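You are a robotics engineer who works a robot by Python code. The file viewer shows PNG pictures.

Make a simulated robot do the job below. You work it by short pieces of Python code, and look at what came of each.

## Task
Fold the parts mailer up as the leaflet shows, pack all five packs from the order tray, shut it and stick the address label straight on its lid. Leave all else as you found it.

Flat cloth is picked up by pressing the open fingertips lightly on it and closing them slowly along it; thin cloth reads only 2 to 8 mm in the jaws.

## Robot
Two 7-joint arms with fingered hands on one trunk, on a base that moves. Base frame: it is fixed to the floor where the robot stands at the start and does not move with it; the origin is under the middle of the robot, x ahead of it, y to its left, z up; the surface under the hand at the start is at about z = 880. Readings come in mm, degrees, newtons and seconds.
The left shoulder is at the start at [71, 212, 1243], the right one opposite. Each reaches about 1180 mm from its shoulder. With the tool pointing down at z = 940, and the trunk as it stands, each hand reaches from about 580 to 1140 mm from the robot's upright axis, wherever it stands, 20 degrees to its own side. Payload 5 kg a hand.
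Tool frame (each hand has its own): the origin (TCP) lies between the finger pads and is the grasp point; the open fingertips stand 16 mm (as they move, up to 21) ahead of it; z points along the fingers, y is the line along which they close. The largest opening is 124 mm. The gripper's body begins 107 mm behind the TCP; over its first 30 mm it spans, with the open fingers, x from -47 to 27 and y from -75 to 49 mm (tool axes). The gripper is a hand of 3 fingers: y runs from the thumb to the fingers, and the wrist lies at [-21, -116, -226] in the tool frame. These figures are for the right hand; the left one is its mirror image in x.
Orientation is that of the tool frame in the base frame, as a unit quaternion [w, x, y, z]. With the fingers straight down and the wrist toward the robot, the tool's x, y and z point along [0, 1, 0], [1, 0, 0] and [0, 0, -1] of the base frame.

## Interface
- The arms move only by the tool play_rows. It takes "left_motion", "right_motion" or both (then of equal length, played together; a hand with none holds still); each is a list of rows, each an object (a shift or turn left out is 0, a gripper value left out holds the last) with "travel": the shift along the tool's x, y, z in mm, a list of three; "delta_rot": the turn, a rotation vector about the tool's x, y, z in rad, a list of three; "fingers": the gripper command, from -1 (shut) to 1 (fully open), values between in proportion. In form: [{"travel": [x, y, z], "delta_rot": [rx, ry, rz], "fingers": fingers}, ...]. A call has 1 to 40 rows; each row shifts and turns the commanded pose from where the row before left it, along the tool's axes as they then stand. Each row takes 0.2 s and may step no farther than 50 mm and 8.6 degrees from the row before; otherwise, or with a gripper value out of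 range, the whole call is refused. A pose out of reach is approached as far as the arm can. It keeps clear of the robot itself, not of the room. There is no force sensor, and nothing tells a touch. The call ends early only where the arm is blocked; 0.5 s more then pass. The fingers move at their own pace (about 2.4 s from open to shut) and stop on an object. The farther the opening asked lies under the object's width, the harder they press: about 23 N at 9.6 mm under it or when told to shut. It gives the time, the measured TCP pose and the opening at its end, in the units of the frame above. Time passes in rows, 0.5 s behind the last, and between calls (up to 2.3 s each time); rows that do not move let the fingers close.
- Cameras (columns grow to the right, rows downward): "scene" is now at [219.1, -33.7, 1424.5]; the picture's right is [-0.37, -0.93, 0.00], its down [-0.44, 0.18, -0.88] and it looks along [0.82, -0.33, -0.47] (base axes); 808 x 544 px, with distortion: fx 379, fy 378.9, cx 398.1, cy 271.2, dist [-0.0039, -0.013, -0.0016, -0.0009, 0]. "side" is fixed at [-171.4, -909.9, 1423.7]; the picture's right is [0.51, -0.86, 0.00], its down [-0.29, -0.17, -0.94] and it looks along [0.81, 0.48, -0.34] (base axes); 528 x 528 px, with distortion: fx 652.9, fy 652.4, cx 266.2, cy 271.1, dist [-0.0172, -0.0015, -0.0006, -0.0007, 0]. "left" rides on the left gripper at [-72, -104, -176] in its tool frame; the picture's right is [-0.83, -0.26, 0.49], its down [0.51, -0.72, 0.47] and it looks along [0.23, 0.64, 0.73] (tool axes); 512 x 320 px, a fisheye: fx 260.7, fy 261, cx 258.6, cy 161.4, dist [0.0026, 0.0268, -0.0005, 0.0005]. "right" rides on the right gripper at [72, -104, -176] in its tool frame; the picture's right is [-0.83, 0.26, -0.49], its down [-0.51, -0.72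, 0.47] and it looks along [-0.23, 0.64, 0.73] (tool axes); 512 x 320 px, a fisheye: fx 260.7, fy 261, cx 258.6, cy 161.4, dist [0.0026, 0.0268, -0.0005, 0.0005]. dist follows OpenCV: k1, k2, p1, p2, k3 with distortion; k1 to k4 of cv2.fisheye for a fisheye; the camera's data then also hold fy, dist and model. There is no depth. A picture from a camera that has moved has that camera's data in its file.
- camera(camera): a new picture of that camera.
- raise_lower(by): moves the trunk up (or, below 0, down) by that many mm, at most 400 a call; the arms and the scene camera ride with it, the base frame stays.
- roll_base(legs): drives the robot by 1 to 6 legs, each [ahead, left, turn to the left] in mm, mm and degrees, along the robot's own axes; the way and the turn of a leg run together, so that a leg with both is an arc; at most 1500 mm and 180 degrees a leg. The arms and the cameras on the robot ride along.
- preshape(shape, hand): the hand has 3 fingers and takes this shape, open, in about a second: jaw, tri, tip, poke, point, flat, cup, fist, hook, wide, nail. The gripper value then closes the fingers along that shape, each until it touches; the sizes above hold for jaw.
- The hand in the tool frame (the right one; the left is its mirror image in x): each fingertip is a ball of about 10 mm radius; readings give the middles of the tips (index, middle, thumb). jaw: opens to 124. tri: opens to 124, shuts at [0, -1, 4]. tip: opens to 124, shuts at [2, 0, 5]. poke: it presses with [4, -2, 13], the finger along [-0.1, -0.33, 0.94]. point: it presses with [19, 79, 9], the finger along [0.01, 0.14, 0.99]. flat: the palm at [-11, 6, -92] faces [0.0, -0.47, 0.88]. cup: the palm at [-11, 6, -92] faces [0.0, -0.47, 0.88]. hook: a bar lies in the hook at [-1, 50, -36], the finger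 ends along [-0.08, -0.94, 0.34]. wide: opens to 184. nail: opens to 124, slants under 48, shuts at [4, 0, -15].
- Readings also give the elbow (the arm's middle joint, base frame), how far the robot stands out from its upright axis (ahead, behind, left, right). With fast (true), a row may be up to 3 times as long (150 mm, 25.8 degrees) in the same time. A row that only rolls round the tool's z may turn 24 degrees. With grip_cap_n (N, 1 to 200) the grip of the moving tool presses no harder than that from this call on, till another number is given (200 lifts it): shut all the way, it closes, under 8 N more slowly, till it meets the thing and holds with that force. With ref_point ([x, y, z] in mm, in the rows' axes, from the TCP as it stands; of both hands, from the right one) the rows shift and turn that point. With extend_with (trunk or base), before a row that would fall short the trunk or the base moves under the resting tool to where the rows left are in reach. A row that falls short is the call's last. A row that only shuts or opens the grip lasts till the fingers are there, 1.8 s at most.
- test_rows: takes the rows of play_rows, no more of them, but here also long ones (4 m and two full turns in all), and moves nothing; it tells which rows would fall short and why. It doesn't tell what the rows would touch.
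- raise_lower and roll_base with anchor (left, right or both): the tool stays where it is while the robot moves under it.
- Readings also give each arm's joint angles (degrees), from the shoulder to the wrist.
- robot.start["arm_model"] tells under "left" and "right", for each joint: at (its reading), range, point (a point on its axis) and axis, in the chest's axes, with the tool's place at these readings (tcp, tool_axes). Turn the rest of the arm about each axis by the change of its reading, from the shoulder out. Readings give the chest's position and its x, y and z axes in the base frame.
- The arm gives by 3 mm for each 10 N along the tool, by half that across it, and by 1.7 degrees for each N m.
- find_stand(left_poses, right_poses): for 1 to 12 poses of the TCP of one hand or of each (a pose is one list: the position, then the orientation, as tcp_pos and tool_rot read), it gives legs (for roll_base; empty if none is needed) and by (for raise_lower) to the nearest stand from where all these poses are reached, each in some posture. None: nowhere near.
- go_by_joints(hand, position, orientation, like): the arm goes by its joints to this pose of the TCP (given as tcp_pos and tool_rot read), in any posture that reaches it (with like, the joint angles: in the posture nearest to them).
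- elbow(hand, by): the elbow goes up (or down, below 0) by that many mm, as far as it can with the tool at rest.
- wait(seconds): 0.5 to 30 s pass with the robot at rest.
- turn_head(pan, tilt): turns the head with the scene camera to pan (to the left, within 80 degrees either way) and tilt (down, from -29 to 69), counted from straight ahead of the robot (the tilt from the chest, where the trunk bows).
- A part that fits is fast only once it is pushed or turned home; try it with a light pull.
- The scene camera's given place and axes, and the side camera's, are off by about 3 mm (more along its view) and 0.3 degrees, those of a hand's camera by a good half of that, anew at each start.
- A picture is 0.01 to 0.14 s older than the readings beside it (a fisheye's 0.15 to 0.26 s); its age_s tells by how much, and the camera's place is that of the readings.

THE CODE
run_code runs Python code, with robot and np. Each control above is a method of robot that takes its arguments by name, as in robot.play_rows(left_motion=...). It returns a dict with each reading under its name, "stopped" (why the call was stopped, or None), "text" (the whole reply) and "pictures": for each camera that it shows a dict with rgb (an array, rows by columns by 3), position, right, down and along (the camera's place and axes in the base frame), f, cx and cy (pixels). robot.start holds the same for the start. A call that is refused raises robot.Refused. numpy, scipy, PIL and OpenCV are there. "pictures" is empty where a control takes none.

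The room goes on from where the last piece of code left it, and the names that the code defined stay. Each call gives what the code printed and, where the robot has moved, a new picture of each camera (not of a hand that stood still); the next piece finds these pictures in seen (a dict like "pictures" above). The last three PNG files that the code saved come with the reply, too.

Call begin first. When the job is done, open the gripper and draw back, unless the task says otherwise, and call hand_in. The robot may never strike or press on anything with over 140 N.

Request:
begin()

```text
The code runs in /workdir/runs/start0.
time_s: 0.0
left_tcp_pos: [810.9, -55.1, 1097.1]
left_tool_rot: [-0.001, 0.708, 0.707, 0.001]
left_opening: 123.7
left_shape: jaw
left_fingertips: [[-9.5, 71.3, 3.6], [16.1, 71.3, 4.8], [0.0, -72.4, 1.9]]
left_joint angles: [104.7, 19.7, -64.1, 95.0, 44.8, -96.8, 61.5]
left_elbow: [522.7, 342.3, 1162.7]
right_tcp_pos: [485.0, -550.9, 1069.3]
right_tool_rot: [0.0, 0.706, 0.708, -0.001]
right_opening: 123.6
right_shape: jaw
right_fingertips: [[9.0, 70.6, 4.0], [-16.0, 72.0, 4.8], [-0.6, -72.0, 2.2]]
right_joint angles: [28.5, 146.6, -42.6, 128.0, 35.9, 6.1, 92.2]
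right_elbow: [87.2, -496.6, 1629.7]
trunk travel left (down, up): [-437.0, 127.0]
robot x, y, heading: [-1.5, 0.3, -0.0]
stands out: [907.0, 260.0, 430.0, 638.0]
chest position: [54.2, 0.3, 1250.7]
chest axes: [[0.8918, 0.0, -0.4525], [0.0, 1.0, 0.0], [0.4525, 0.0, 0.8918]]
head pan, tilt: [-21.7, 28.3]
at 0 s; pictures: scene, right, left, side
```

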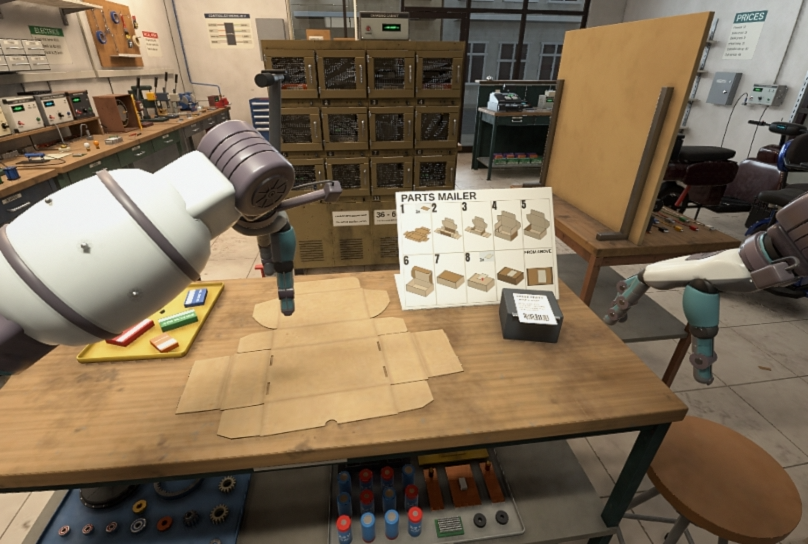

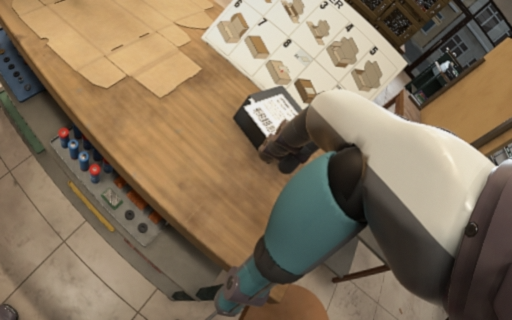

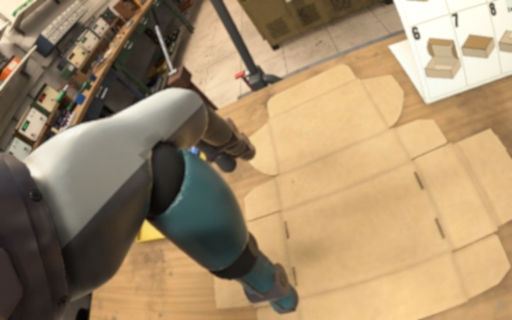

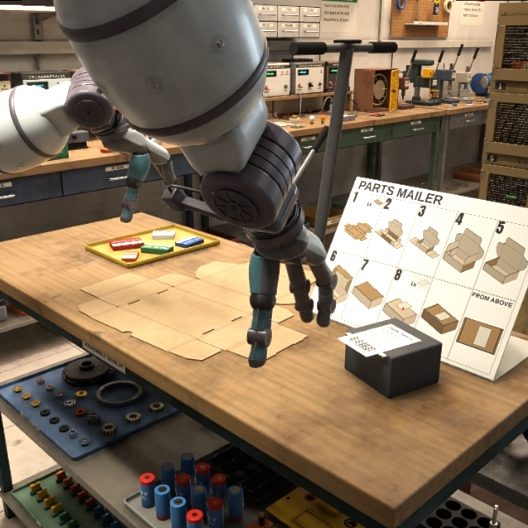

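```python
import cv2, json, time
from PIL import Image
print(robot.start.keys())
for k,v in robot.start['pictures'].items():
    print(k,{a:(b if a!='rgb' else b.shape) for a,b in v.items()})
print(json.dumps(robot.start['arm_model'],default=lambda o:o.tolist()))
def crop(img,box,s=4,name='c.png'):
    x0,y0,x1,y1=box
    c=img[y0:y1,x0:x1]
    c=cv2.resize(c,None,fx=s,fy=s,interpolation=cv2.INTER_CUBIC)
    Image.fromarray(c).save(name)
P=robot.start['pictures']
crop(P['scene']['rgb'],(385,180,575,350),6,'a.png')
crop(P['side']['rgb'],(320,165,528,400),5,'b.png')
crop(P['scene']['rgb'],(60,260,480,450),3,'c.png')
```

```text
dict_keys(['stopped', 'text', 'time_s', 'left_tcp_pos', 'left_tool_rot', 'left_opening', 'left_shape', 'left_fingertips', 'left_joint angles', 'left_elbow', 'right_tcp_pos', 'right_tool_rot', 'right_opening', 'right_shape', 'right_fingertips', 'right_joint angles', 'right_elbow', 'trunk travel left (down, up)', 'robot x, y, heading', 'stands out', 'chest position', 'chest axes', 'head pan, tilt', 'pictures', 'arm_model'])
scene {'position': array([ 219.1,  -33.7, 1424.5]), 'right': array([-0.3695, -0.9292,  0.    ]), 'down': array([-0.4406,  0.1752, -0.8804]), 'along': array([ 0.8181, -0.3253, -0.4742]), 'f': 379.0, 'cx': 398.1, 'cy': 271.2, 'fy': 378.9, 'dist': array([-0.0039, -0.013 , -0.0016, -0.0009,  0.    ]), 'model': 'radial', 'age_s': 0.05, 'rgb': (544, 808, 3)}
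right {'position': array([ 379.9, -477.3, 1245.9]), 'right': array([ 0.2625, -0.8304,  0.4915]), 'down': array([-0.7218, -0.5069, -0.4711]), 'along': array([ 0.6404, -0.2312, -0.7324]), 'f': 260.7, 'cx': 258.6, 'cy': 161.4, 'fy': 261.0, 'dist': array([ 0.0026,  0.0268, -0.0005,  0.0005]), 'model': 'fisheye', 'age_s': 0.182, 'rgb': (320, 512, 3)}
left {'position': array([ 706.5, -127.3, 1273.2]), 'right': array([-0.2608, -0.83  , -0.493 ]), 'down': array([-0.7219,  0.5067, -0.4712]), 'along': array([ 0.641 ,  0.233 , -0.7313]), 'f': 260.7, 'cx': 258.6, 'cy': 161.4, 'fy': 261.0, 'dist': array([ 0.0026,  0.0268, -0.0005,  0.0005]), 'model': 'fisheye', 'age_s': 0.241, 'rgb': (320, 512, 3)}
side {'position': array([-171.4, -909.9, 1423.7]), 'right': array([ 0.5088, -0.8609,  0.    ]), 'down': array([-0.2916, -0.1723, -0.9409]), 'along': array([ 0.81  ,  0.4788, -0.3387]), 'f': 652.9, 'cx': 266.2, 'cy': 271.1, 'fy': 652.4, 'dist': array([-0.0172, -0.0015, -0.0006, -0.0007,  0.    ]), 'model': 'radial', 'age_s': 0.035, 'rgb': (528, 528, 3)}
{"left": {"at": [104.74, 19.74, -64.11, 94.98, 44.81, -96.75, 61.54], "range": [[-66.0, 170.0], [-23.0, 147.0], [-147.0, 147.0], [2.0, 144.0], [-164.0, 164.0], [-115.0, 115.0], [-172.0, 172.0]], "point": [[20.0, 127.9, 0.0], [20.0, 211.7, 0.0], [150.6, 260.2, 34.4], [462.0, 342.9, 132.5], [509.7, 229.0, 210.0], [540.6, -33.1, 353.2], [590.0, -33.1, 329.0]], "axis": [[0.0, -1.0, 0.0], [-0.2544, 0.0, 0.9671], [-0.9103, -0.3378, -0.2395], [0.3715, -0.411, -0.8325], [-0.103, 0.8729, -0.4769], [-0.3866, -0.4769, -0.7894], [-0.898, -0.0003, 0.44]], "slides": [false, false, false, false, false, false, false], "tcp": [745.9, -54.4, 204.5], "tool_axes": [[-0.0004, 1.0, -0.0003], [0.8918, 0.0005, 0.4524], [0.4524, 0.0, -0.8918]]}, "right": {"at": [28.46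, 146.58, -42.61, 127.95, 35.92, 6.14, 92.23], "range": [[-66.0, 170.0], [-23.0, 147.0], [-147.0, 147.0], [2.0, 144.0], [-164.0, 164.0], [-115.0, 115.0], [-172.0, 172.0]], "point": [[20.0, -128.0, 0.0], [20.0, -211.7, 0.0], [-37.1, -290.8, 105.3], [-140.7, -495.5, 351.9], [-7.2, -538.7, 311.9], [261.5, -570.8, 181.8], [310.9, -570.8, 157.6]], "axis": [[0.0, -1.0, 0.0], [-0.8792, 0.0, -0.4765], [-0.3977, -0.5508, 0.7338], [0.4021, 0.6143, 0.679], [0.8949, -0.1068, -0.4333], [0.4392, 0.0388, 0.8976], [0.8982, 0.0001, -0.4395]], "slides": [false, false, false, false, false, false, false], "tcp": [466.8, -549.4, 33.2], "tool_axes": [[0.0, 1.0, 0.0001], [0.8916, 0.0, 0.4528], [0.4528, 0.0001, -0.8916]]}}
at 0 s; pictures: a.png, b.png, c.png
```

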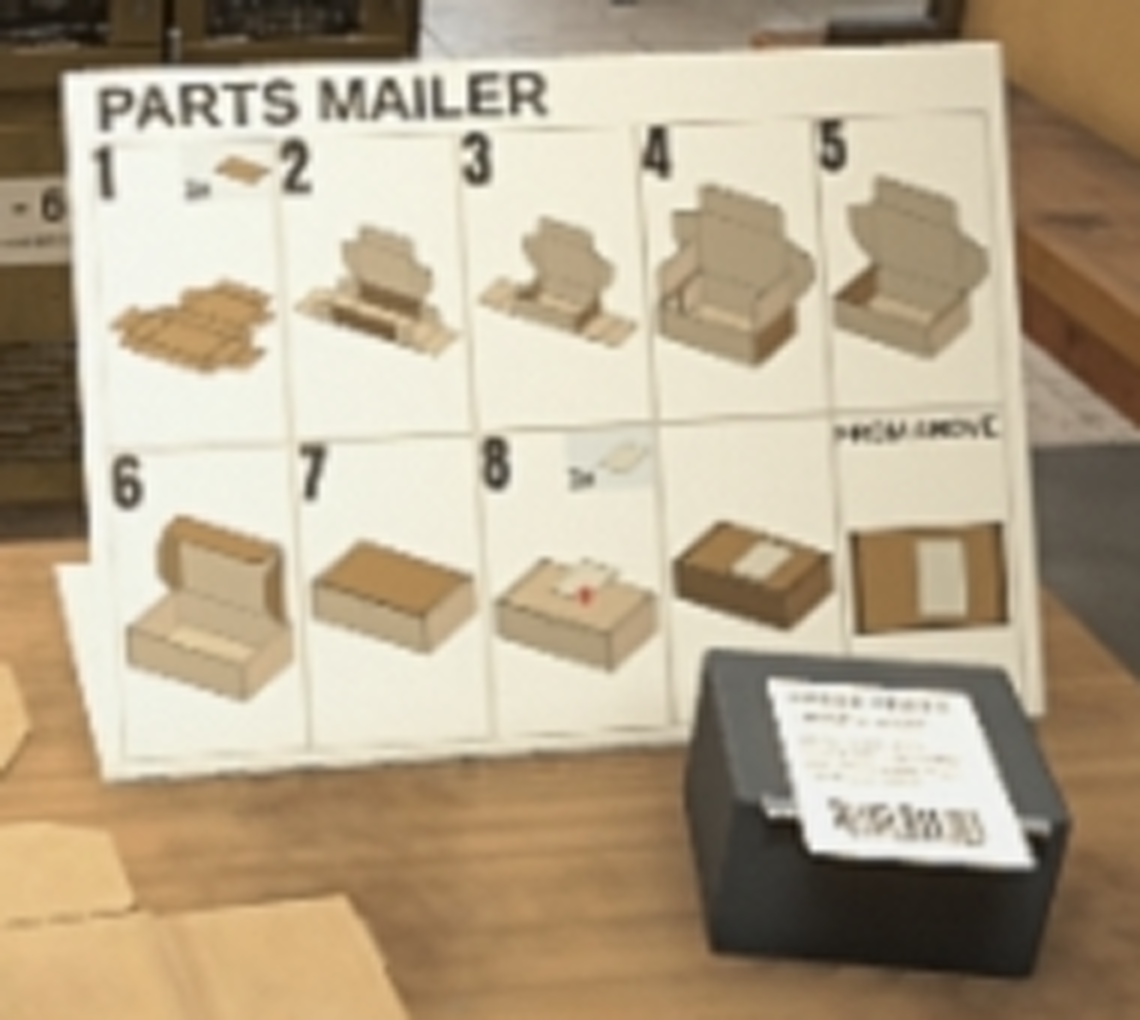

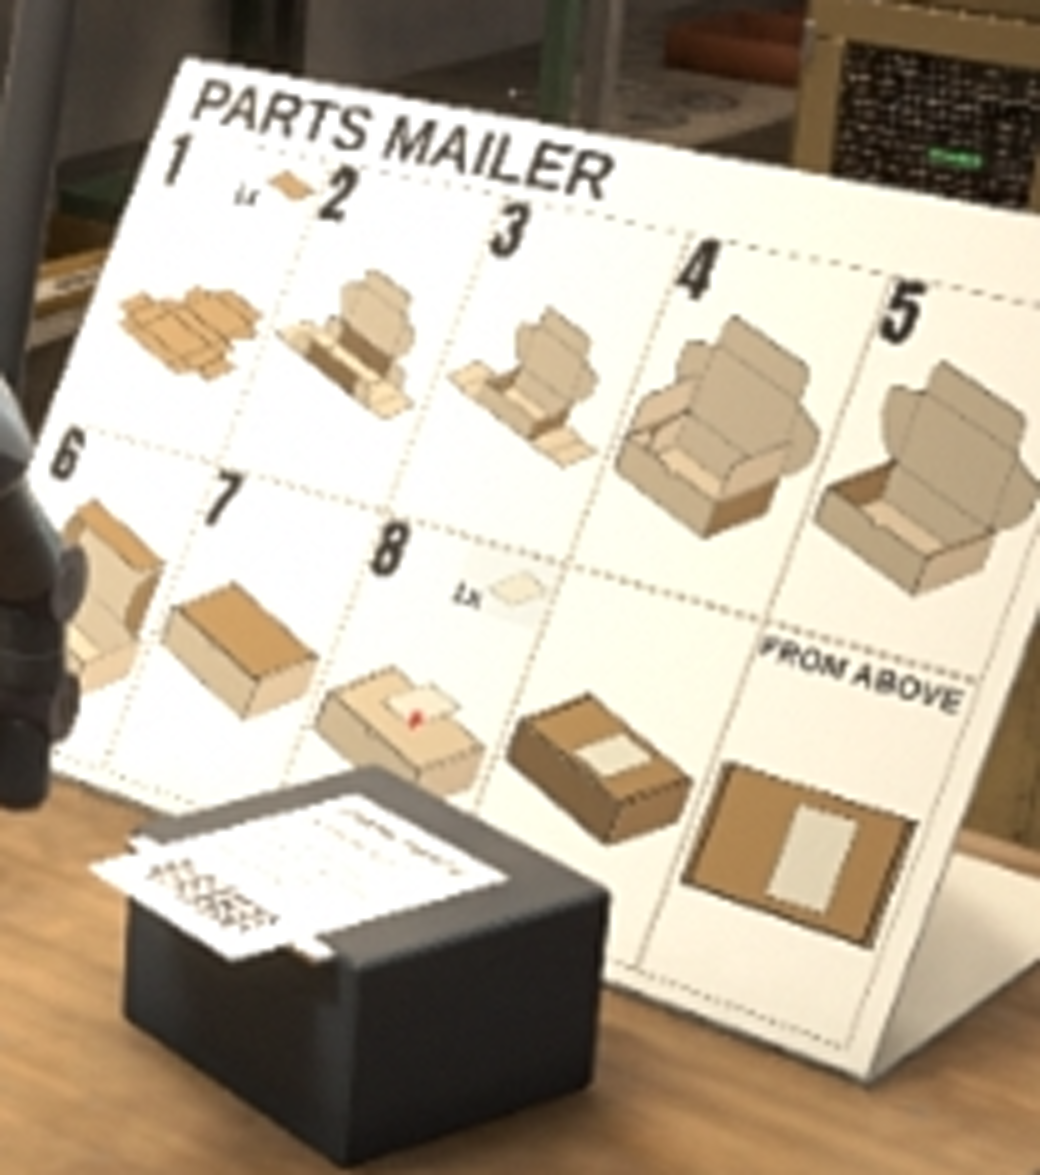

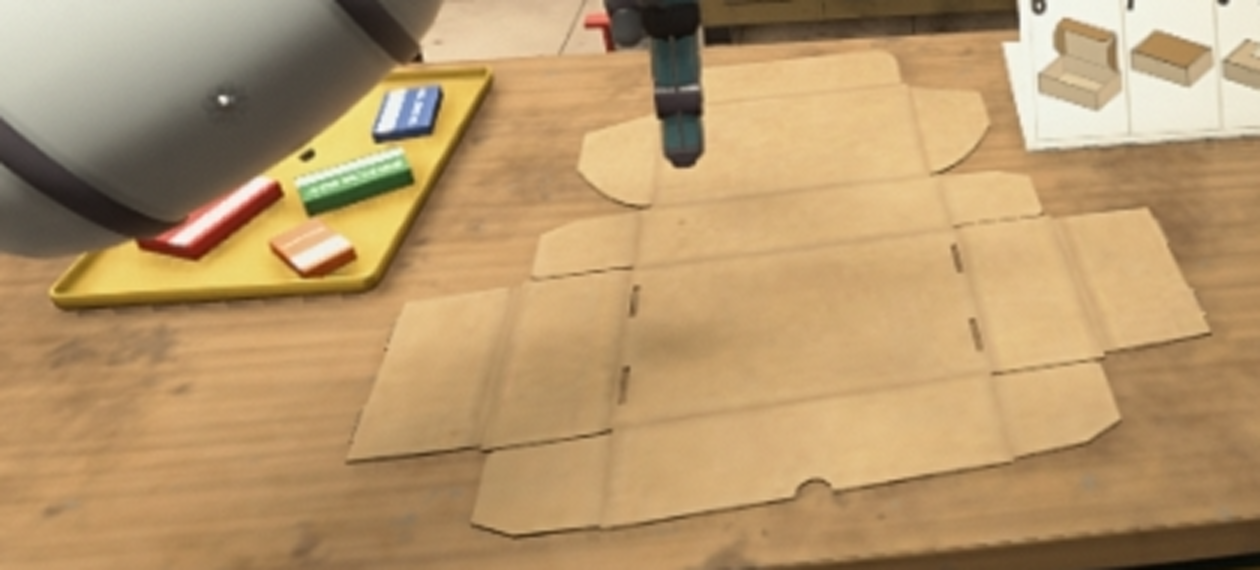

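```python
lib = r'''
import numpy as np, cv2, time
from PIL import Image
from scipy.spatial.transform import Rotation as Rot, Slerp
np.set_printoptions(precision=1,suppress=True,linewidth=160)
def Kof(c): return np.array([[c['f'],0,c['cx']],[0,c.get('fy',c['f']),c['cy']],[0,0,1.]])
def Rof(c):
    R=np.array([c['right'],c['down'],c['along']],float)
    u,s,vt=np.linalg.svd(R); return u@vt
def proj(c,P):
    P=np.asarray(P,float); sh=P.shape[:-1]
    X=(P.reshape(-1,3)-c['position'])@Rof(c).T
    d=np.asarray(c['dist'],float)
    if c['model']=='fisheye':
        r=np.hypot(X[:,0],X[:,1])+1e-9; th=np.arctan2(r,X[:,2])
        td=th*(1+d[0]*th**2+d[1]*th**4+d[2]*th**6+d[3]*th**8)
        x=X[:,0]/r*td; y=X[:,1]/r*td
    else:
        z=np.maximum(X[:,2],1e-3)
        a=X[:,0]/z;b=X[:,1]/z;r2=np.minimum(a*a+b*b,3.0)
        k=1+d[0]*r2+d[1]*r2**2+d[4]*r2**3
        x=a*k+2*d[2]*a*b+d[3]*(r2+2*a*a); y=b*k+d[2]*(r2+2*b*b)+2*d[3]*a*b
    return np.stack([c['f']*x+c['cx'],c['fy']*y+c['cy']],-1).reshape(sh+(2,))
def ray(c,uv):
    p=np.array([[uv]],float); d=np.asarray(c['dist'],float)
    if c['model']=='fisheye':
        x=(uv[0]-c['cx'])/c['f'];y=(uv[1]-c['cy'])/c['fy'];td=np.hypot(x,y)+1e-12;th=td
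        for i in range(30): th=th-(th*(1+d[0]*th**2+d[1]*th**4+d[2]*th**6+d[3]*th**8)-td)/(1+3*d[0]*th**2+5*d[1]*th**4+7*d[2]*th**6+9*d[3]*th**8)
        v=np.array([x/td*np.sin(th),y/td*np.sin(th),np.cos(th)])
    else:
        n=cv2.undistortPoints(p,Kof(c),d)[0,0]; v=np.array([n[0],n[1],1.])
    v=Rof(c).T@v; return v/np.linalg.norm(v)
def onz(c,uv,z):
    v=ray(c,uv); return c['position']+v*(z-c['position'][2])/v[2]
def onplane(c,uv,p0,n):
    v=ray(c,uv); return c['position']+v*np.dot(np.array(p0)-c['position'],n)/np.dot(v,n)
def tri(*obs):
    A=np.zeros((3,3));b=np.zeros(3);L=[]
    for c,uv in obs:
        v=ray(c,uv);M=np.eye(3)-np.outer(v,v);A+=M;b+=M@c['position'];L.append((M,c['position']))
    p=np.linalg.solve(A,b); return p,[round(float(np.linalg.norm(M@(p-o))),1) for M,o in L]
def rect(c,o,u,v,w,h,s):
    a,b=np.meshgrid(np.arange(int(w*s))/s,np.arange(int(h*s))/s)
    P=np.array(o,float)+a[...,None]*np.array(u,float)+b[...,None]*np.array(v,float)
    m=proj(c,P).astype(np.float32)
    return cv2.remap(c['rgb'],m[...,0],m[...,1],cv2.INTER_CUBIC)
def ortho(c,x0,x1,y0,y1,z,s=1.5,grid=50):
    im=rect(c,[x1,y1,z],[0,-1,0],[-1,0,0],y1-y0,x1-x0,s).copy()
    if grid:
        for x in np.arange(np.ceil(x0/grid)*grid,x1,grid):
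            r=int(round((x1-x)*s)); cv2.putText(im,str(int(x)),(2,r+4),0,0.4,(0,0,255),1)
            for y in np.arange(np.ceil(y0/grid)*grid,y1,grid):
                q=int(round((y1-y)*s)); cv2.drawMarker(im,(q,r),(0,0,255),cv2.MARKER_CROSS,6,1)
        for y in np.arange(np.ceil(y0/grid)*grid,y1,grid):
            q=int(round((y1-y)*s)); cv2.putText(im,str(int(y)),(q-14,12),0,0.4,(0,0,255),1)
    return im
def save(im,name): Image.fromarray(np.ascontiguousarray(im)).save(name)
def crop(img,box,s=4,name=None):
    x0,y0,x1,y1=[int(t) for t in box]
    c=cv2.resize(img[max(y0,0):y1,max(x0,0):x1],None,fx=s,fy=s,interpolation=cv2.INTER_CUBIC)
    if name: save(c,name)
    return c
def q2R(q): return Rot.from_quat([q[1],q[2],q[3],q[0]]).as_matrix()
def R2q(R):
    q=Rot.from_matrix(R).as_quat(); return [float(q[3]),float(q[0]),float(q[1]),float(q[2])]
def Rx(a): return Rot.from_euler('x',a,degrees=True).as_matrix()
def Ry(a): return Rot.from_euler('y',a,degrees=True).as_matrix()
def Rz(a): return Rot.from_euler('z',a,degrees=True).as_matrix()
def unit(v): v=np.array(v,float); return v/np.linalg.norm(v)
def Rzy(z,y):
    z=unit(z); y=np.array(y,float); y=unit(y-z*(y@z)); return np.stack([np.cross(y,z),y,z],1)
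RD=np.array([[0,1,0],[1,0,0],[0,0,-1.]]).T
'''
open('lib.py','w').write(lib); exec(lib)
P=robot.start['pictures']; P0=P
save(ortho(P['scene'],450,1200,-600,400,880,1.3),'a.png')
save(ortho(P['side'],450,1200,-600,400,880,1.3),'b.png')
save(ortho(P['left'],450,1200,-600,400,880,1.3),'c.png')
```

```text
at 0 s; pictures: a.png, b.png, c.png
```

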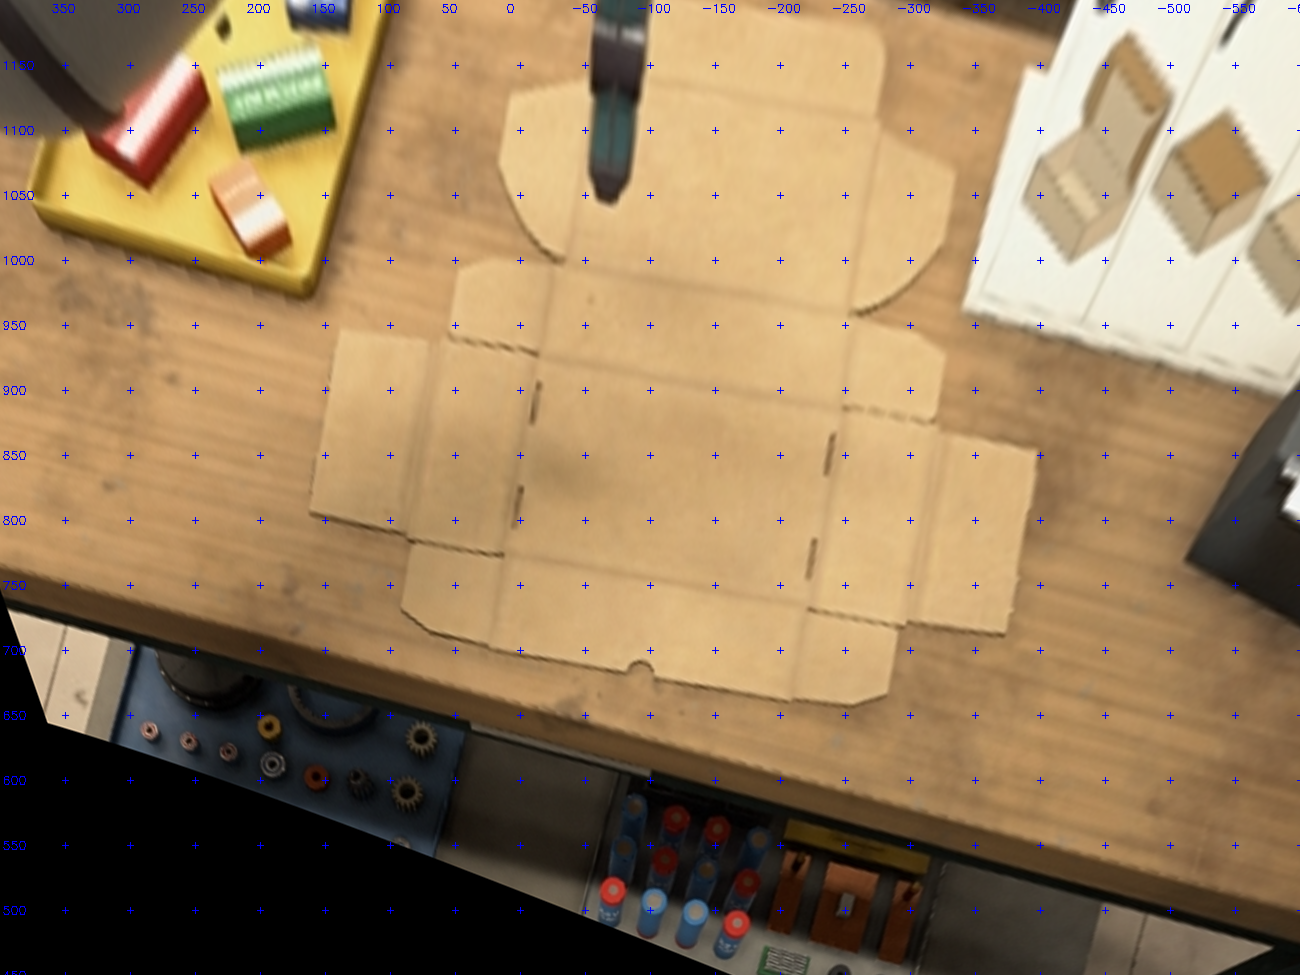

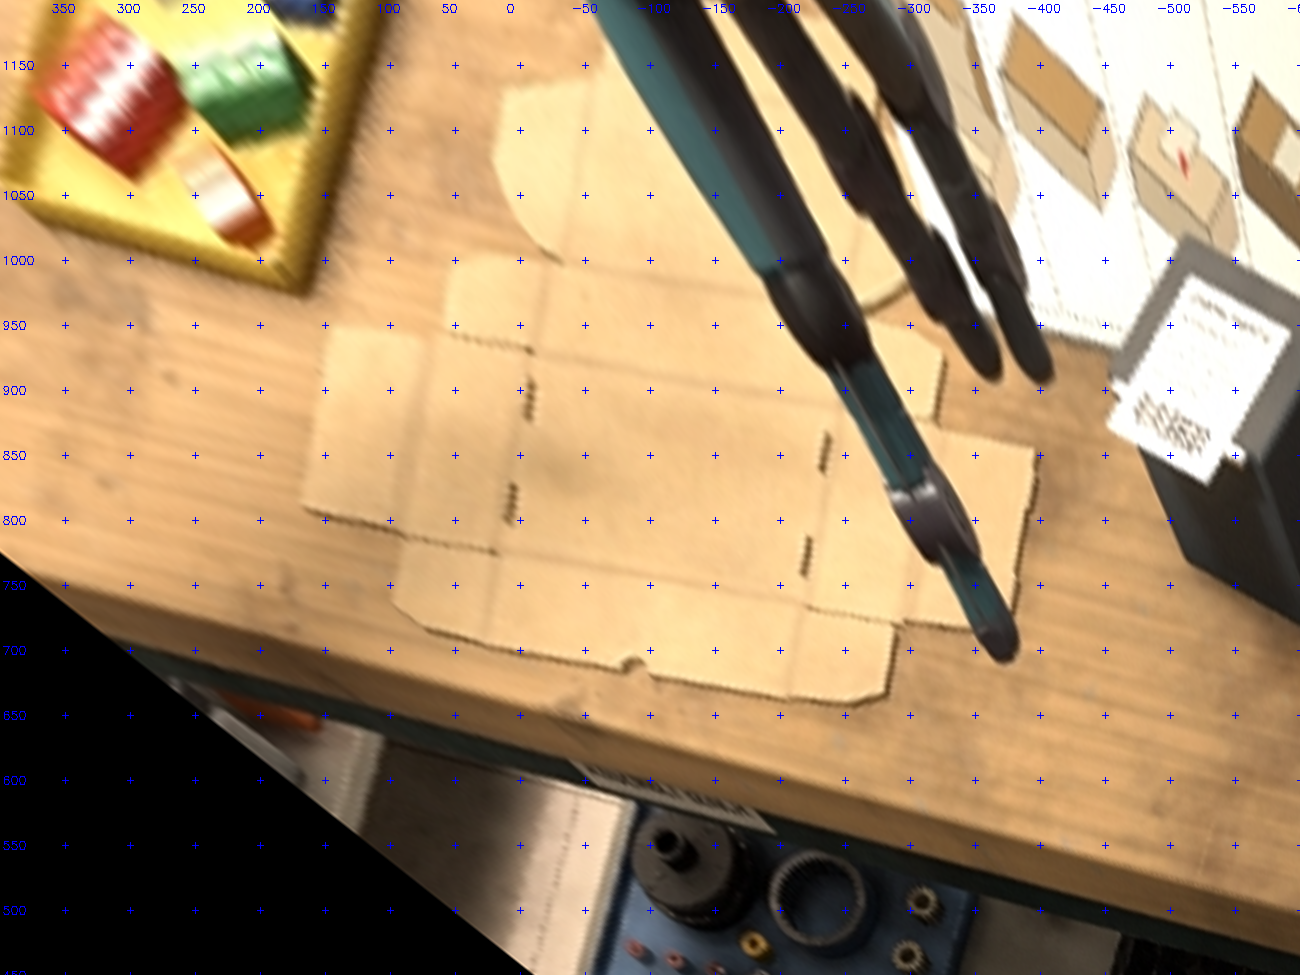

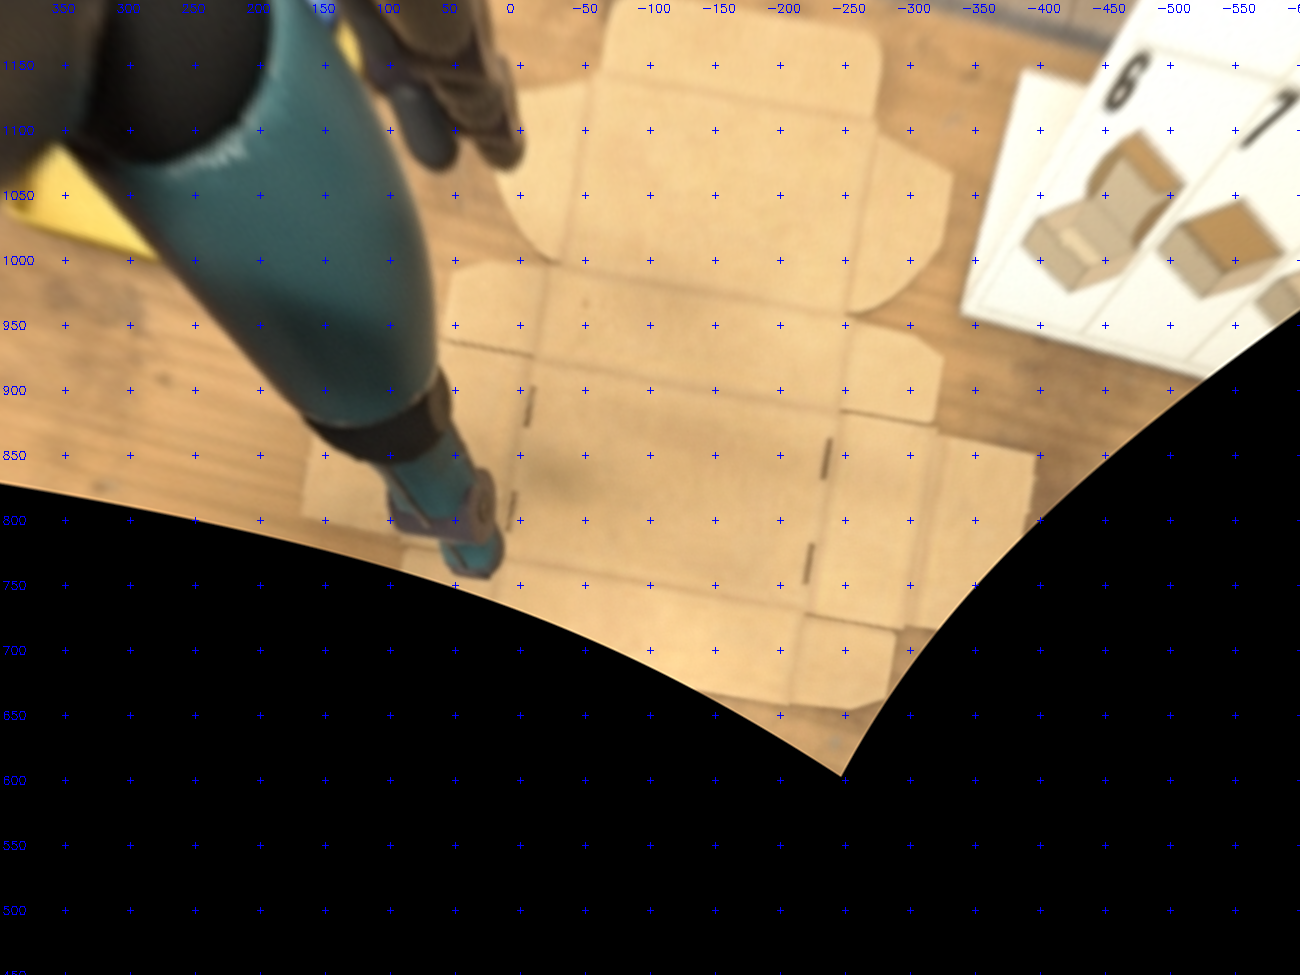

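```python
lib2 = r'''
class S: pass
if 'st' not in globals():
    st=S(); st.last=robot.start; st.cmd={}; st.g={'left':1.0,'right':1.0}; st.shape={'left':'jaw','right':'jaw'}; st.log=[]
def meas(h,r=None):
    r=r or st.last; return np.array(r[h+'_tcp_pos'],float),q2R(r[h+'_tool_rot'])
def sync(h=None):
    for k in ([h] if h else ['left','right']): st.cmd[k]=meas(k)
def upd(r):
    if 'left_tcp_pos' in r: st.last=r
    if r.get('stopped'): print('STOPPED:',r['stopped'])
    return r
def tips(h,r=None):
    r=r or st.last; p,R=meas(h,r); return p+np.array(r[h+'_fingertips'])@R.T
def ang(Ra,Rb): return np.degrees(Rot.from_matrix(Ra.T@Rb).magnitude())
def stat(hs=('left','right')):
    if isinstance(hs,str): hs=[hs]
    for h in hs:
        p,R=meas(h); pc,Rc=st.cmd[h]
        print(h[0].upper(),'tcp',p,'err',p-pc,'%.1fdeg'%ang(R,Rc),'open',st.last[h+'_opening'],'tips',tips(h).round(1).tolist(),'j',np.round(st.last[h+'_joint angles']).astype(int).tolist(),'elb',np.round(st.last[h+'_elbow']).astype(int).tolist())
def interp(a,b,n):
    (p0,R0),(p1,R1)=a,b; rv=Rot.from_matrix(R0.T@R1).as_rotvec()
    return [(p0+(p1-p0)*k/n,R0@Rot.from_rotvec(rv*k/n).as_matrix()) for k in range(1,n+1)]
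def nsteps(a,b,step,astep): return max(1,int(np.ceil(np.linalg.norm(b[0]-a[0])/step-1e-6)),int(np.ceil(ang(a[1],b[1])/astep-1e-6)))
def torows(start,poses,gs=None):
    rows=[];p,R=start
    for i,(p1,R1) in enumerate(poses):
        row={'travel':(R.T@(p1-p)).tolist(),'delta_rot':Rot.from_matrix(R.T@R1).as_rotvec().tolist()}
        if gs is not None and gs[i] is not None: row['fingers']=float(gs[i])
        rows.append(row);p,R=p1,R1
    return rows
def norm_wp(h,wps):
    out=[];p,R=st.cmd[h]
    for w in wps:
        p=p if w[0] is None else np.array(w[0],float); R=R if (len(w)<2 or w[1] is None) else w[1]
        out.append((p,R,w[2] if len(w)>2 else None))
    return out
def expand(W,step,astep):
    hs=list(W); W={h:norm_wp(h,W[h]) for h in hs}; n=len(W[hs[0]])
    cur={h:st.cmd[h] for h in hs}; poses={h:[] for h in hs}; gs={h:[] for h in hs}
    for i in range(n):
        k=max(nsteps(cur[h],W[h][i][:2],step,astep) for h in hs)
        for h in hs:
            poses[h]+=interp(cur[h],W[h][i][:2],k); gs[h]+=[W[h][i][2]]*k; cur[h]=W[h][i][:2]
    return poses,gs
def go(left=None,right=None,step=30,astep=7,**kw):
    W={h:w for h,w in (('left',left),('right',right)) if w is not None}
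    poses,gs=expand(W,step,astep); hs=list(W); N=len(poses[hs[0]])
    for i in range(0,N,40):
        a={h+'_motion':torows(st.cmd[h],poses[h][i:i+40],gs[h][i:i+40]) for h in hs}
        r=upd(robot.play_rows(**a,**kw))
        for h in hs:
            st.cmd[h]=poses[h][min(i+40,N)-1]
            for g in gs[h][i:i+40]:
                if g is not None: st.g[h]=g
        if r.get('stopped'):
            print(r['text'][:600]); 
            for h in hs: sync(h)
            return False
    return True
def mv(h,p=None,R=None,g=None,**kw): return go(**{h:[(p,R,g)]},**kw)
def rel(h,d,**kw): return mv(h,st.cmd[h][0]+np.array(d,float),**kw)
def grip(h,g,**kw): return go(**{h:[(None,None,g)]},**kw)
def test(left=None,right=None,step=1e4,astep=120):
    W={h:w for h,w in (('left',left),('right',right)) if w is not None}
    poses,gs=expand(W,step,astep)
    r=robot.test_rows(**{h+'_motion':torows(st.cmd[h],poses[h]) for h in W}); return r['text']
def shape(h,s):
    r=upd(robot.preshape(shape=s,hand=h)); st.shape[h]=s; st.g[h]=1.0; return r
def cam(n):
    return robot.camera(camera=n)['pictures'][n]
def head(pan,tilt): return upd(robot.turn_head(pan=pan,tilt=tilt))
def gj(h,p,R,like=None):
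    kw={} if like is None else {'like':[float(x) for x in like]}
    r=upd(robot.go_by_joints(hand=h,position=[float(x) for x in p],orientation=R2q(R),**kw))
    if r.get('stopped'): sync(h)
    else: st.cmd[h]=(np.array(p,float),R)
    return r
CAM={'left':(np.array([-72,-104,-176.]),np.array([[-0.83,-0.26,0.49],[0.51,-0.72,0.47],[0.23,0.64,0.73]])),
     'right':(np.array([72,-104,-176.]),np.array([[-0.83,0.26,-0.49],[-0.51,-0.72,0.47],[-0.23,0.64,0.73]]))}
'''
open('lib2.py','w').write(lib2); exec(lib2); sync()
for h in ['left','right']:
    p,R=meas(h); c=P0[h]; CAM[h]=(R.T@(c['position']-p),Rof(c)@R); print(CAM[h][0],np.round(CAM[h][1],3).tolist())
# leaflet corners
print(tri((P0['scene'],(385+62/6,180+72/6)),(P0['side'],(320+185/5,165+58/5))))
print(onz(P0['scene'],(385+105/6,180+778/6),880), onz(P0['side'],(320+868/5,165+1080/5),880))
print(tri((P0['scene'],(385+810/6,180+852/6)),(P0['side'],(320+90/5,165+865/5))))
print(tri((P0['scene'],(385+1035/6,180+866/6)),(P0['side'],(320+232/5,165+962/5))))
print(tri((P0['scene'],(385+768/6,180+680/6)),(P0['side'],(320+358/5,165+795/5))))
print(tri((P0['scene'],(385+960/6,180+690/6)),(P0['side'],(320+510/5,165+878/5))))
print(test(right=[([600,-500,1100],RD)]))
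```

```text
[ -71.8 -104.3 -176.3] [[-0.832, -0.26, 0.491], [0.504, -0.723, 0.473], [0.232, 0.641, 0.732]]
[  73.6 -105.1 -176.6] [[-0.832, 0.259, -0.491], [-0.504, -0.723, 0.473], [-0.232, 0.641, 0.732]]
(array([1105.7, -378.7, 1143.2]), [0.6, 0.6])
[ 962.1 -341.2  880. ] [ 853.6 -747.5  880. ]
(array([ 730.6, -514. ,  952.6]), [1.4, 1.4])
(array([ 693. , -580.6,  952.2]), [0.1, 0.1])
(array([ 830.6, -570.5,  952.5]), [0.7, 0.7])
(array([ 796.3, -636.3,  951.7]), [0.1, 0.1])
every row is in reach
right fingertips at the last pose, as now bent (base frame): [[671.0, -490.0, 1097.0], [672.0, -515.0, 1096.0], [528.0, -499.0, 1099.0]]
at 0 s; pictures: scene, side
```

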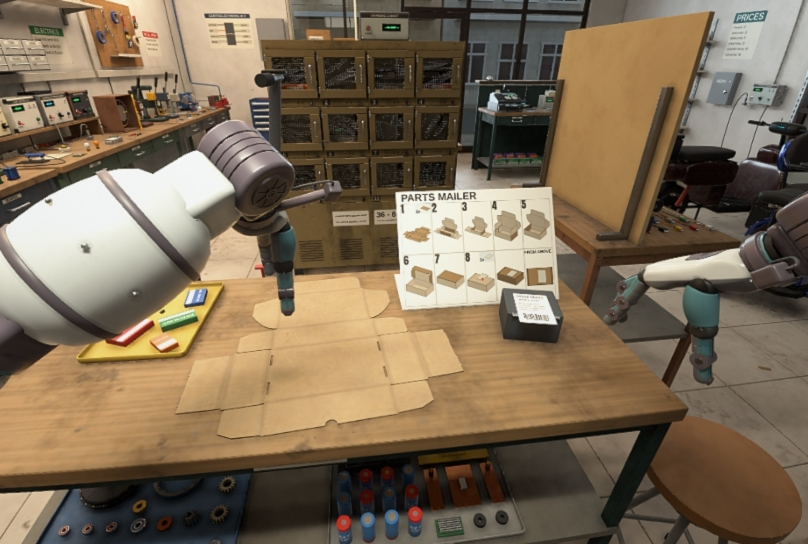

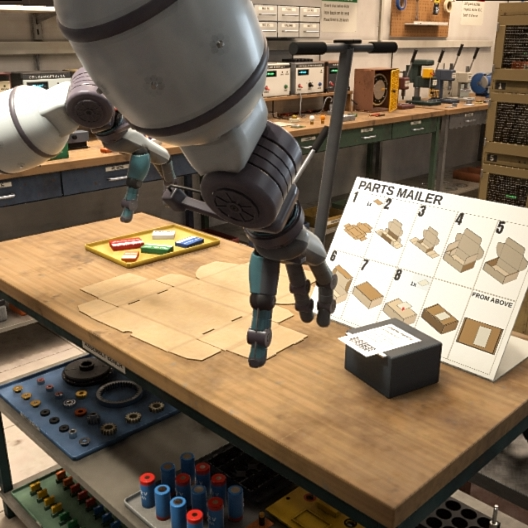

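```python
grip('right',-0.8)
mv('right',[700,-560,1090],RD)
stat()
mv('right',[830,-600,1060],RD)
c1=cam('right'); stat('right')
u=unit(np.array([853.6,-747.5,880])-np.array([962.1,-341.2,880])); o=np.array([1105.7,-378.7,1143.2]); v=np.array([962.1,-341.2,880])-o; v=unit(v-u*(v@u))
LF=(o,u,v)
save(rect(c1,o-10*u-10*v,u,v,440,320,3),'a.png')
mv('right',[770,-790,1040],RD)
c2=cam('right'); stat('right')
save(rect(c2,o-10*u-10*v,u,v,440,320,3),'b.png')
```

```text
L tcp [ 810.7  -55.1 1097.3] err [-0.2  0.   0.2] 0.0deg open 123.7 tips [[882.0, -64.7, 1093.7], [882.0, -39.1, 1092.5], [738.3, -55.0, 1095.4]] j [105, 20, -64, 95, 45, -97, 62] elb [523, 342, 1163]
R tcp [ 700.1 -559.4 1089.3] err [ 0.1  0.6 -0.7] 0.2deg open 12.4 tips [[716.4, -551.4, 1084.1], [716.0, -574.2, 1084.7], [683.4, -559.4, 1085.8]] j [4, 147, -20, 102, 9, 14, 133] elb [250, -486, 1597]
R tcp [ 831.1 -601.2 1061.3] err [ 1.1 -1.2  1.3] 0.2deg open 12.4 tips [[847.4, -593.2, 1056.1], [847.0, -616.0, 1056.7], [814.4, -601.2, 1057.8]] j [-15, 145, -9, 77, 6, 22, 138] elb [355, -493, 1512]
R tcp [ 768.  -786.  1040.1] err [-2.   4.   0.1] 0.2deg open 12.4 tips [[784.3, -778.0, 1034.9], [783.9, -800.8, 1035.5], [751.3, -786.0, 1036.6]] j [-19, 130, -8, 60, 5, 36, 126] elb [313, -579, 1433]
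at 9 s; pictures: scene, right, side, a.png, b.png
```

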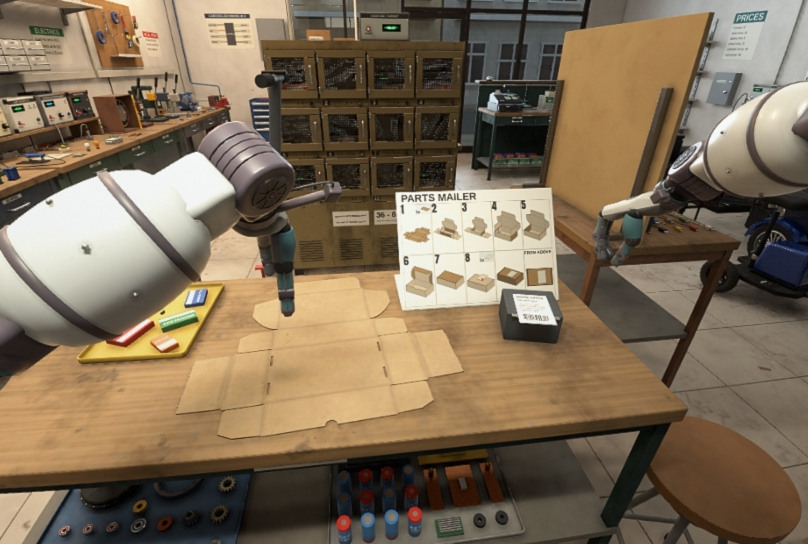

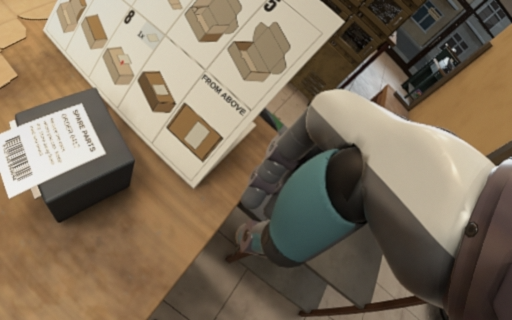

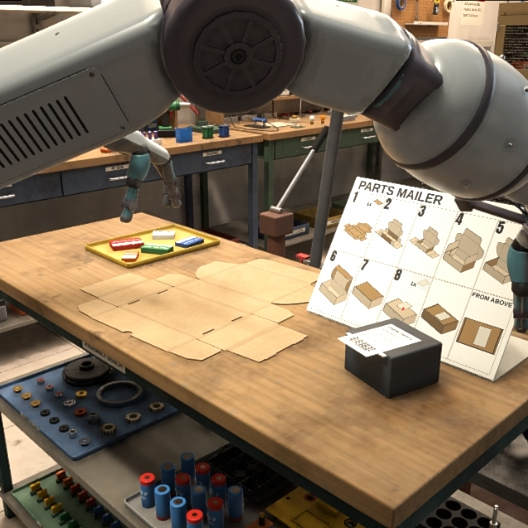

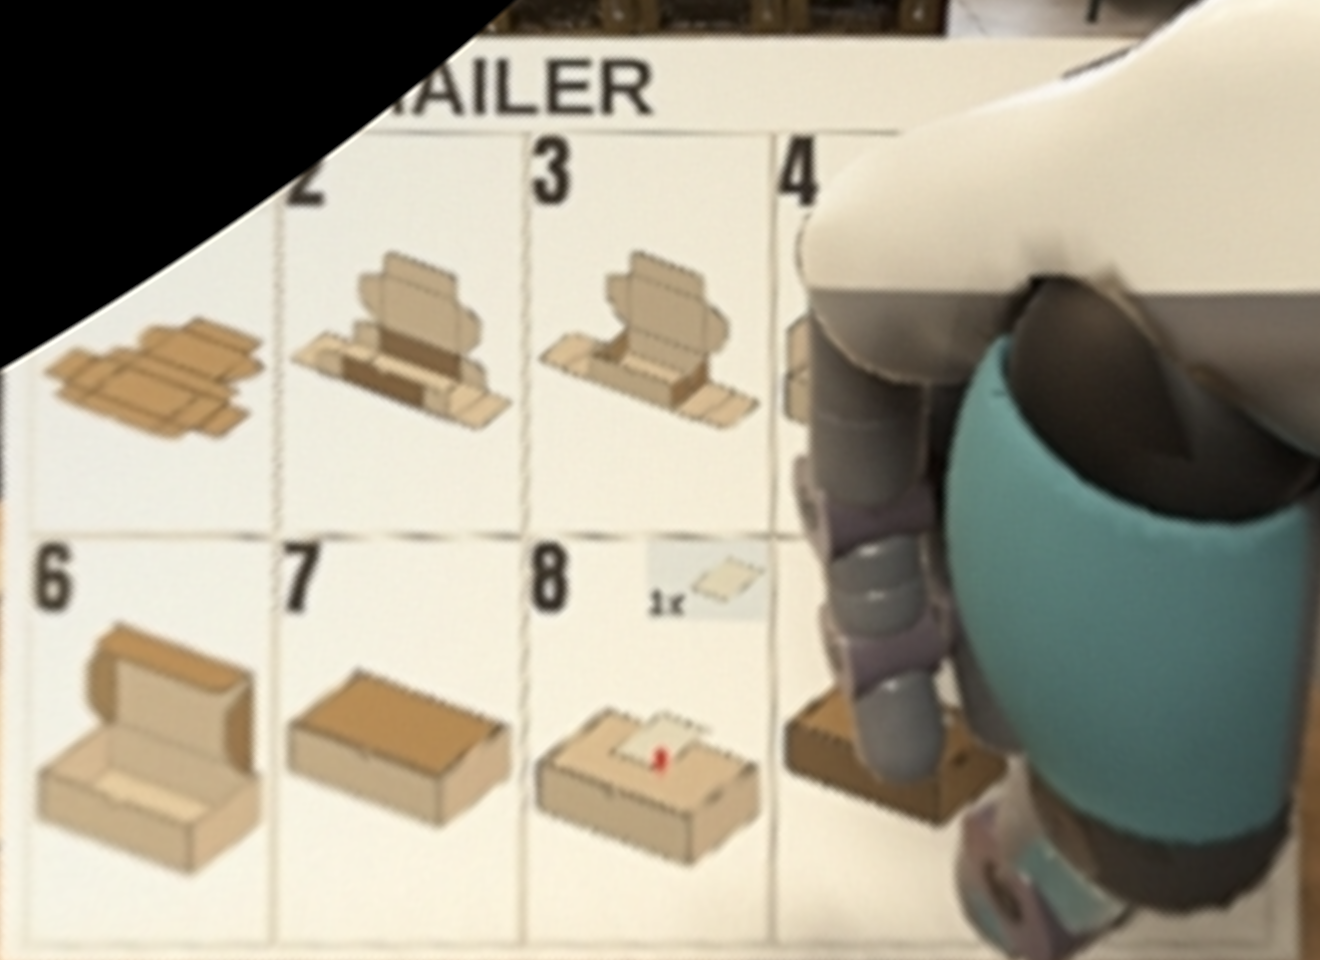

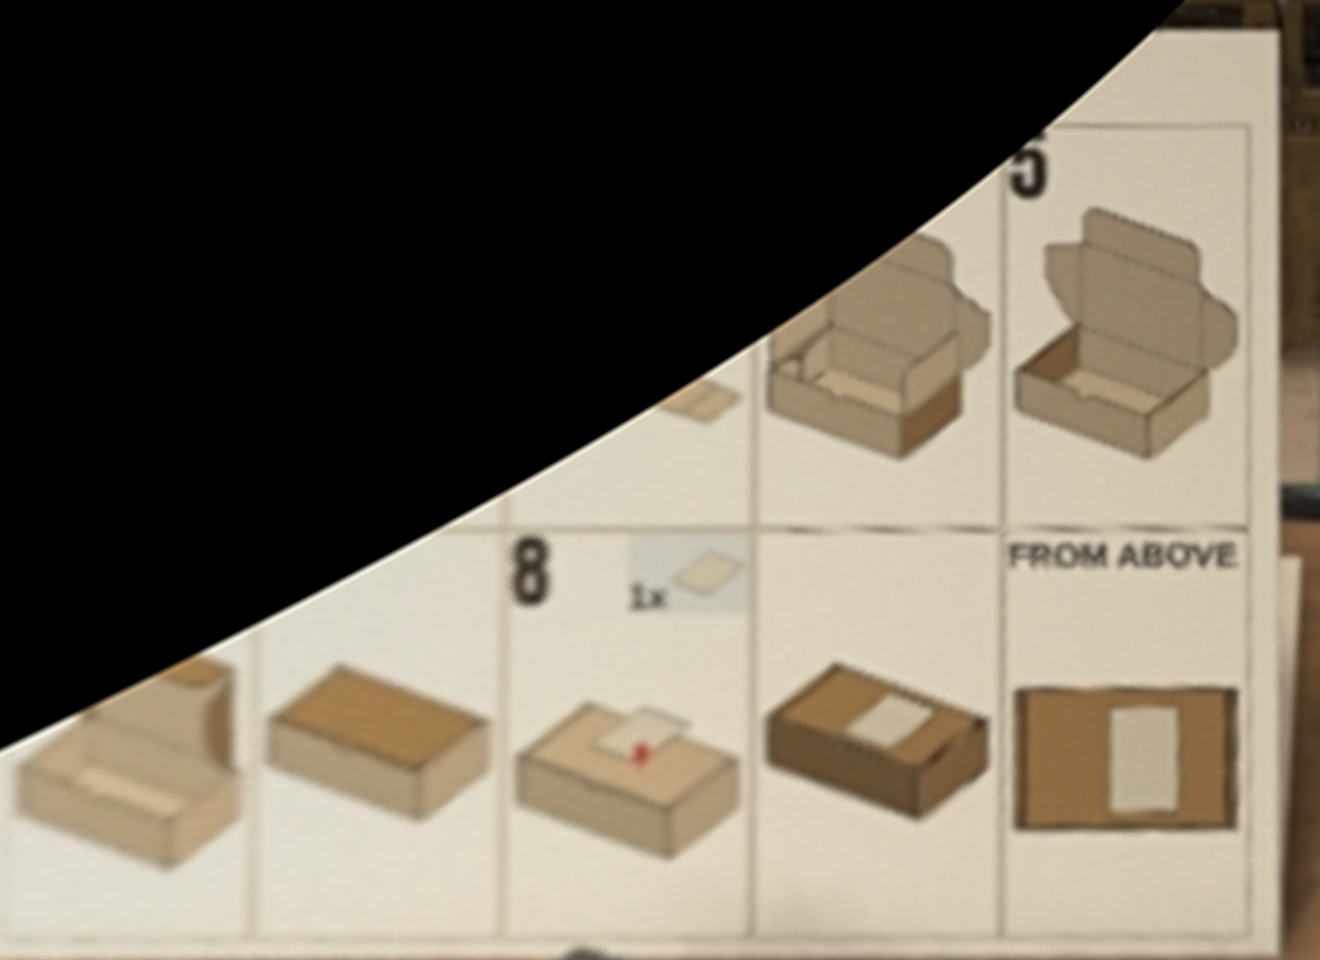

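```python
lib3 = r'''
AM=robot.start['arm_model']
def chest(r=None):
    r=r or st.last; return np.array(r['chest position'],float),np.array(r['chest axes'],float).T
def fk(h,q,ch=None):
    m=AM[h]; cp,cR=ch or chest(); R=np.eye(3); t=np.zeros(3); pts=[];axs=[]
    for i in range(7):
        a=unit(m['axis'][i]); p=np.array(m['point'][i],float)
        pts.append(cp+cR@(R@p+t)); axs.append(cR@R@a)
        Ri=Rot.from_rotvec(a*np.radians(q[i]-m['at'][i])).as_matrix()
        t=R@(p-Ri@p)+t; R=R@Ri
    return cp+cR@(R@np.array(m['tcp'],float)+t), cR@R@np.array(m['tool_axes'],float).T, np.array(pts), np.array(axs)
def ik(h,p,R,q0,ch=None,it=80,w=0.0):
    q=np.array(q0,float); rg=np.array(AM[h]['range'],float); lo,hi=rg[:,0]+3,rg[:,1]-3
    for k in range(it):
        p1,R1,pts,axs=fk(h,q,ch)
        e=np.r_[p-p1,300*Rot.from_matrix(R@R1.T).as_rotvec()]
        if np.linalg.norm(e)<0.3: break
        J=np.r_[np.cross(axs,p1-pts).T,300*axs.T]
        act=np.ones(7)
        for _ in range(3):
            Ja=J*act; dq=np.degrees(Ja.T@np.linalg.solve(Ja@Ja.T+100*np.eye(6),e))
            bad=((q<=lo)&(dq<0))|((q>=hi)&(dq>0))
            if not bad.any(): break
            act[bad]=0
        dq*=min(1,20/np.abs(dq).max()); q=np.clip(q+dq,lo,hi)
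    return q,np.linalg.norm(e),pts
'''
open('lib3.py','w').write(lib3); exec(lib3)
for h in ['left','right']:
    p,R,pts,axs=fk(h,st.last[h+'_joint angles']); print(p,meas(h)[0],ang(R,meas(h)[1])); print(pts)
print(test(left=[([780,250,1100],RD)]))
print(test(right=[([700,-560,1150],RD),([600,-200,1200],Rz(80)@RD)]))
print(st.last['text'])
```

```text
[ 811.5  -53.6 1096.8] [ 810.9  -54.6 1097.2] 0.27431423345709116
[[  71.   128.4 1243.5]
 [  71.   212.2 1243.5]
 [ 203.   260.8 1215. ]
 [ 525.   343.9 1161.4]
 [ 602.7  229.9 1208.7]
 [ 695.3  -32.3 1322. ]
 [ 728.4  -32.3 1278.2]]
[ 768.9 -786.6 1038.7] [ 768.  -786.  1040.1] 0.22438848187969776
[[  71.1 -127.5 1243.6]
 [  71.1 -211.2 1243.7]
 [ 137.  -320.8 1308.8]
 [ 313.  -579.9 1432.6]
 [ 424.  -668.1 1397.9]
 [ 653.2 -808.6 1264.1]
 [ 686.3 -808.5 1220.2]]
every row is in reach
left fingertips at the last pose, as now bent (base frame): [[851.0, 242.0, 1095.0], [851.0, 267.0, 1093.0], [708.0, 251.0, 1097.0]]
every row is in reach
right fingertips at the last pose, as now bent (base frame): [[595.0, -182.0, 1196.0], [618.0, -186.0, 1196.0], [597.0, -216.0, 1197.0]]
time_s: 9.4
left_tcp_pos: [810.9, -54.6, 1097.2]
left_tool_rot: [-0.001, 0.708, 0.707, 0.001]
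left_opening: 123.7
left_shape: jaw
left_fingertips: [[-9.5, 71.3, 3.6], [16.1, 71.3, 4.8], [0.0, -72.4, 1.9]]
left_joint angles: [104.6, 19.8, -64.2, 95.0, 44.7, -96.6, 61.6]
left_elbow: [525.1, 340.5, 1163.4]
right_tcp_pos: [768.0, -786.0, 1040.1]
right_tool_rot: [0.0, 0.706, 0.708, -0.001]
right_opening: 12.4
right_shape: jaw
right_fingertips: [[8.0, 16.3, 5.2], [-14.8, 15.9, 4.6], [0.1, -16.7, 3.5]]
right_joint angles: [-18.6, 130.2, -8.4, 59.6, 4.6, 35.5, 126.0]
right_elbow: [312.9, -579.1, 1433.3]
right joints allow a turn about the tool's z of: [30.0, -40.0]
trunk travel left (down, up): [-437.0, 127.0]
robot x, y, heading: [-1.5, 0.3, -0.0]
stands out: [907.0, 260.0, 431.0, 878.0]
chest position: [53.2, 0.5, 1252.6]
chest axes: [[0.8927, -0.0001, -0.4507], [-0.0001, 1.0, -0.0004], [0.4507, 0.0004, 0.8927]]
head pan, tilt: [-21.7, 28.3]
at 9 s; pictures: scene, side
```

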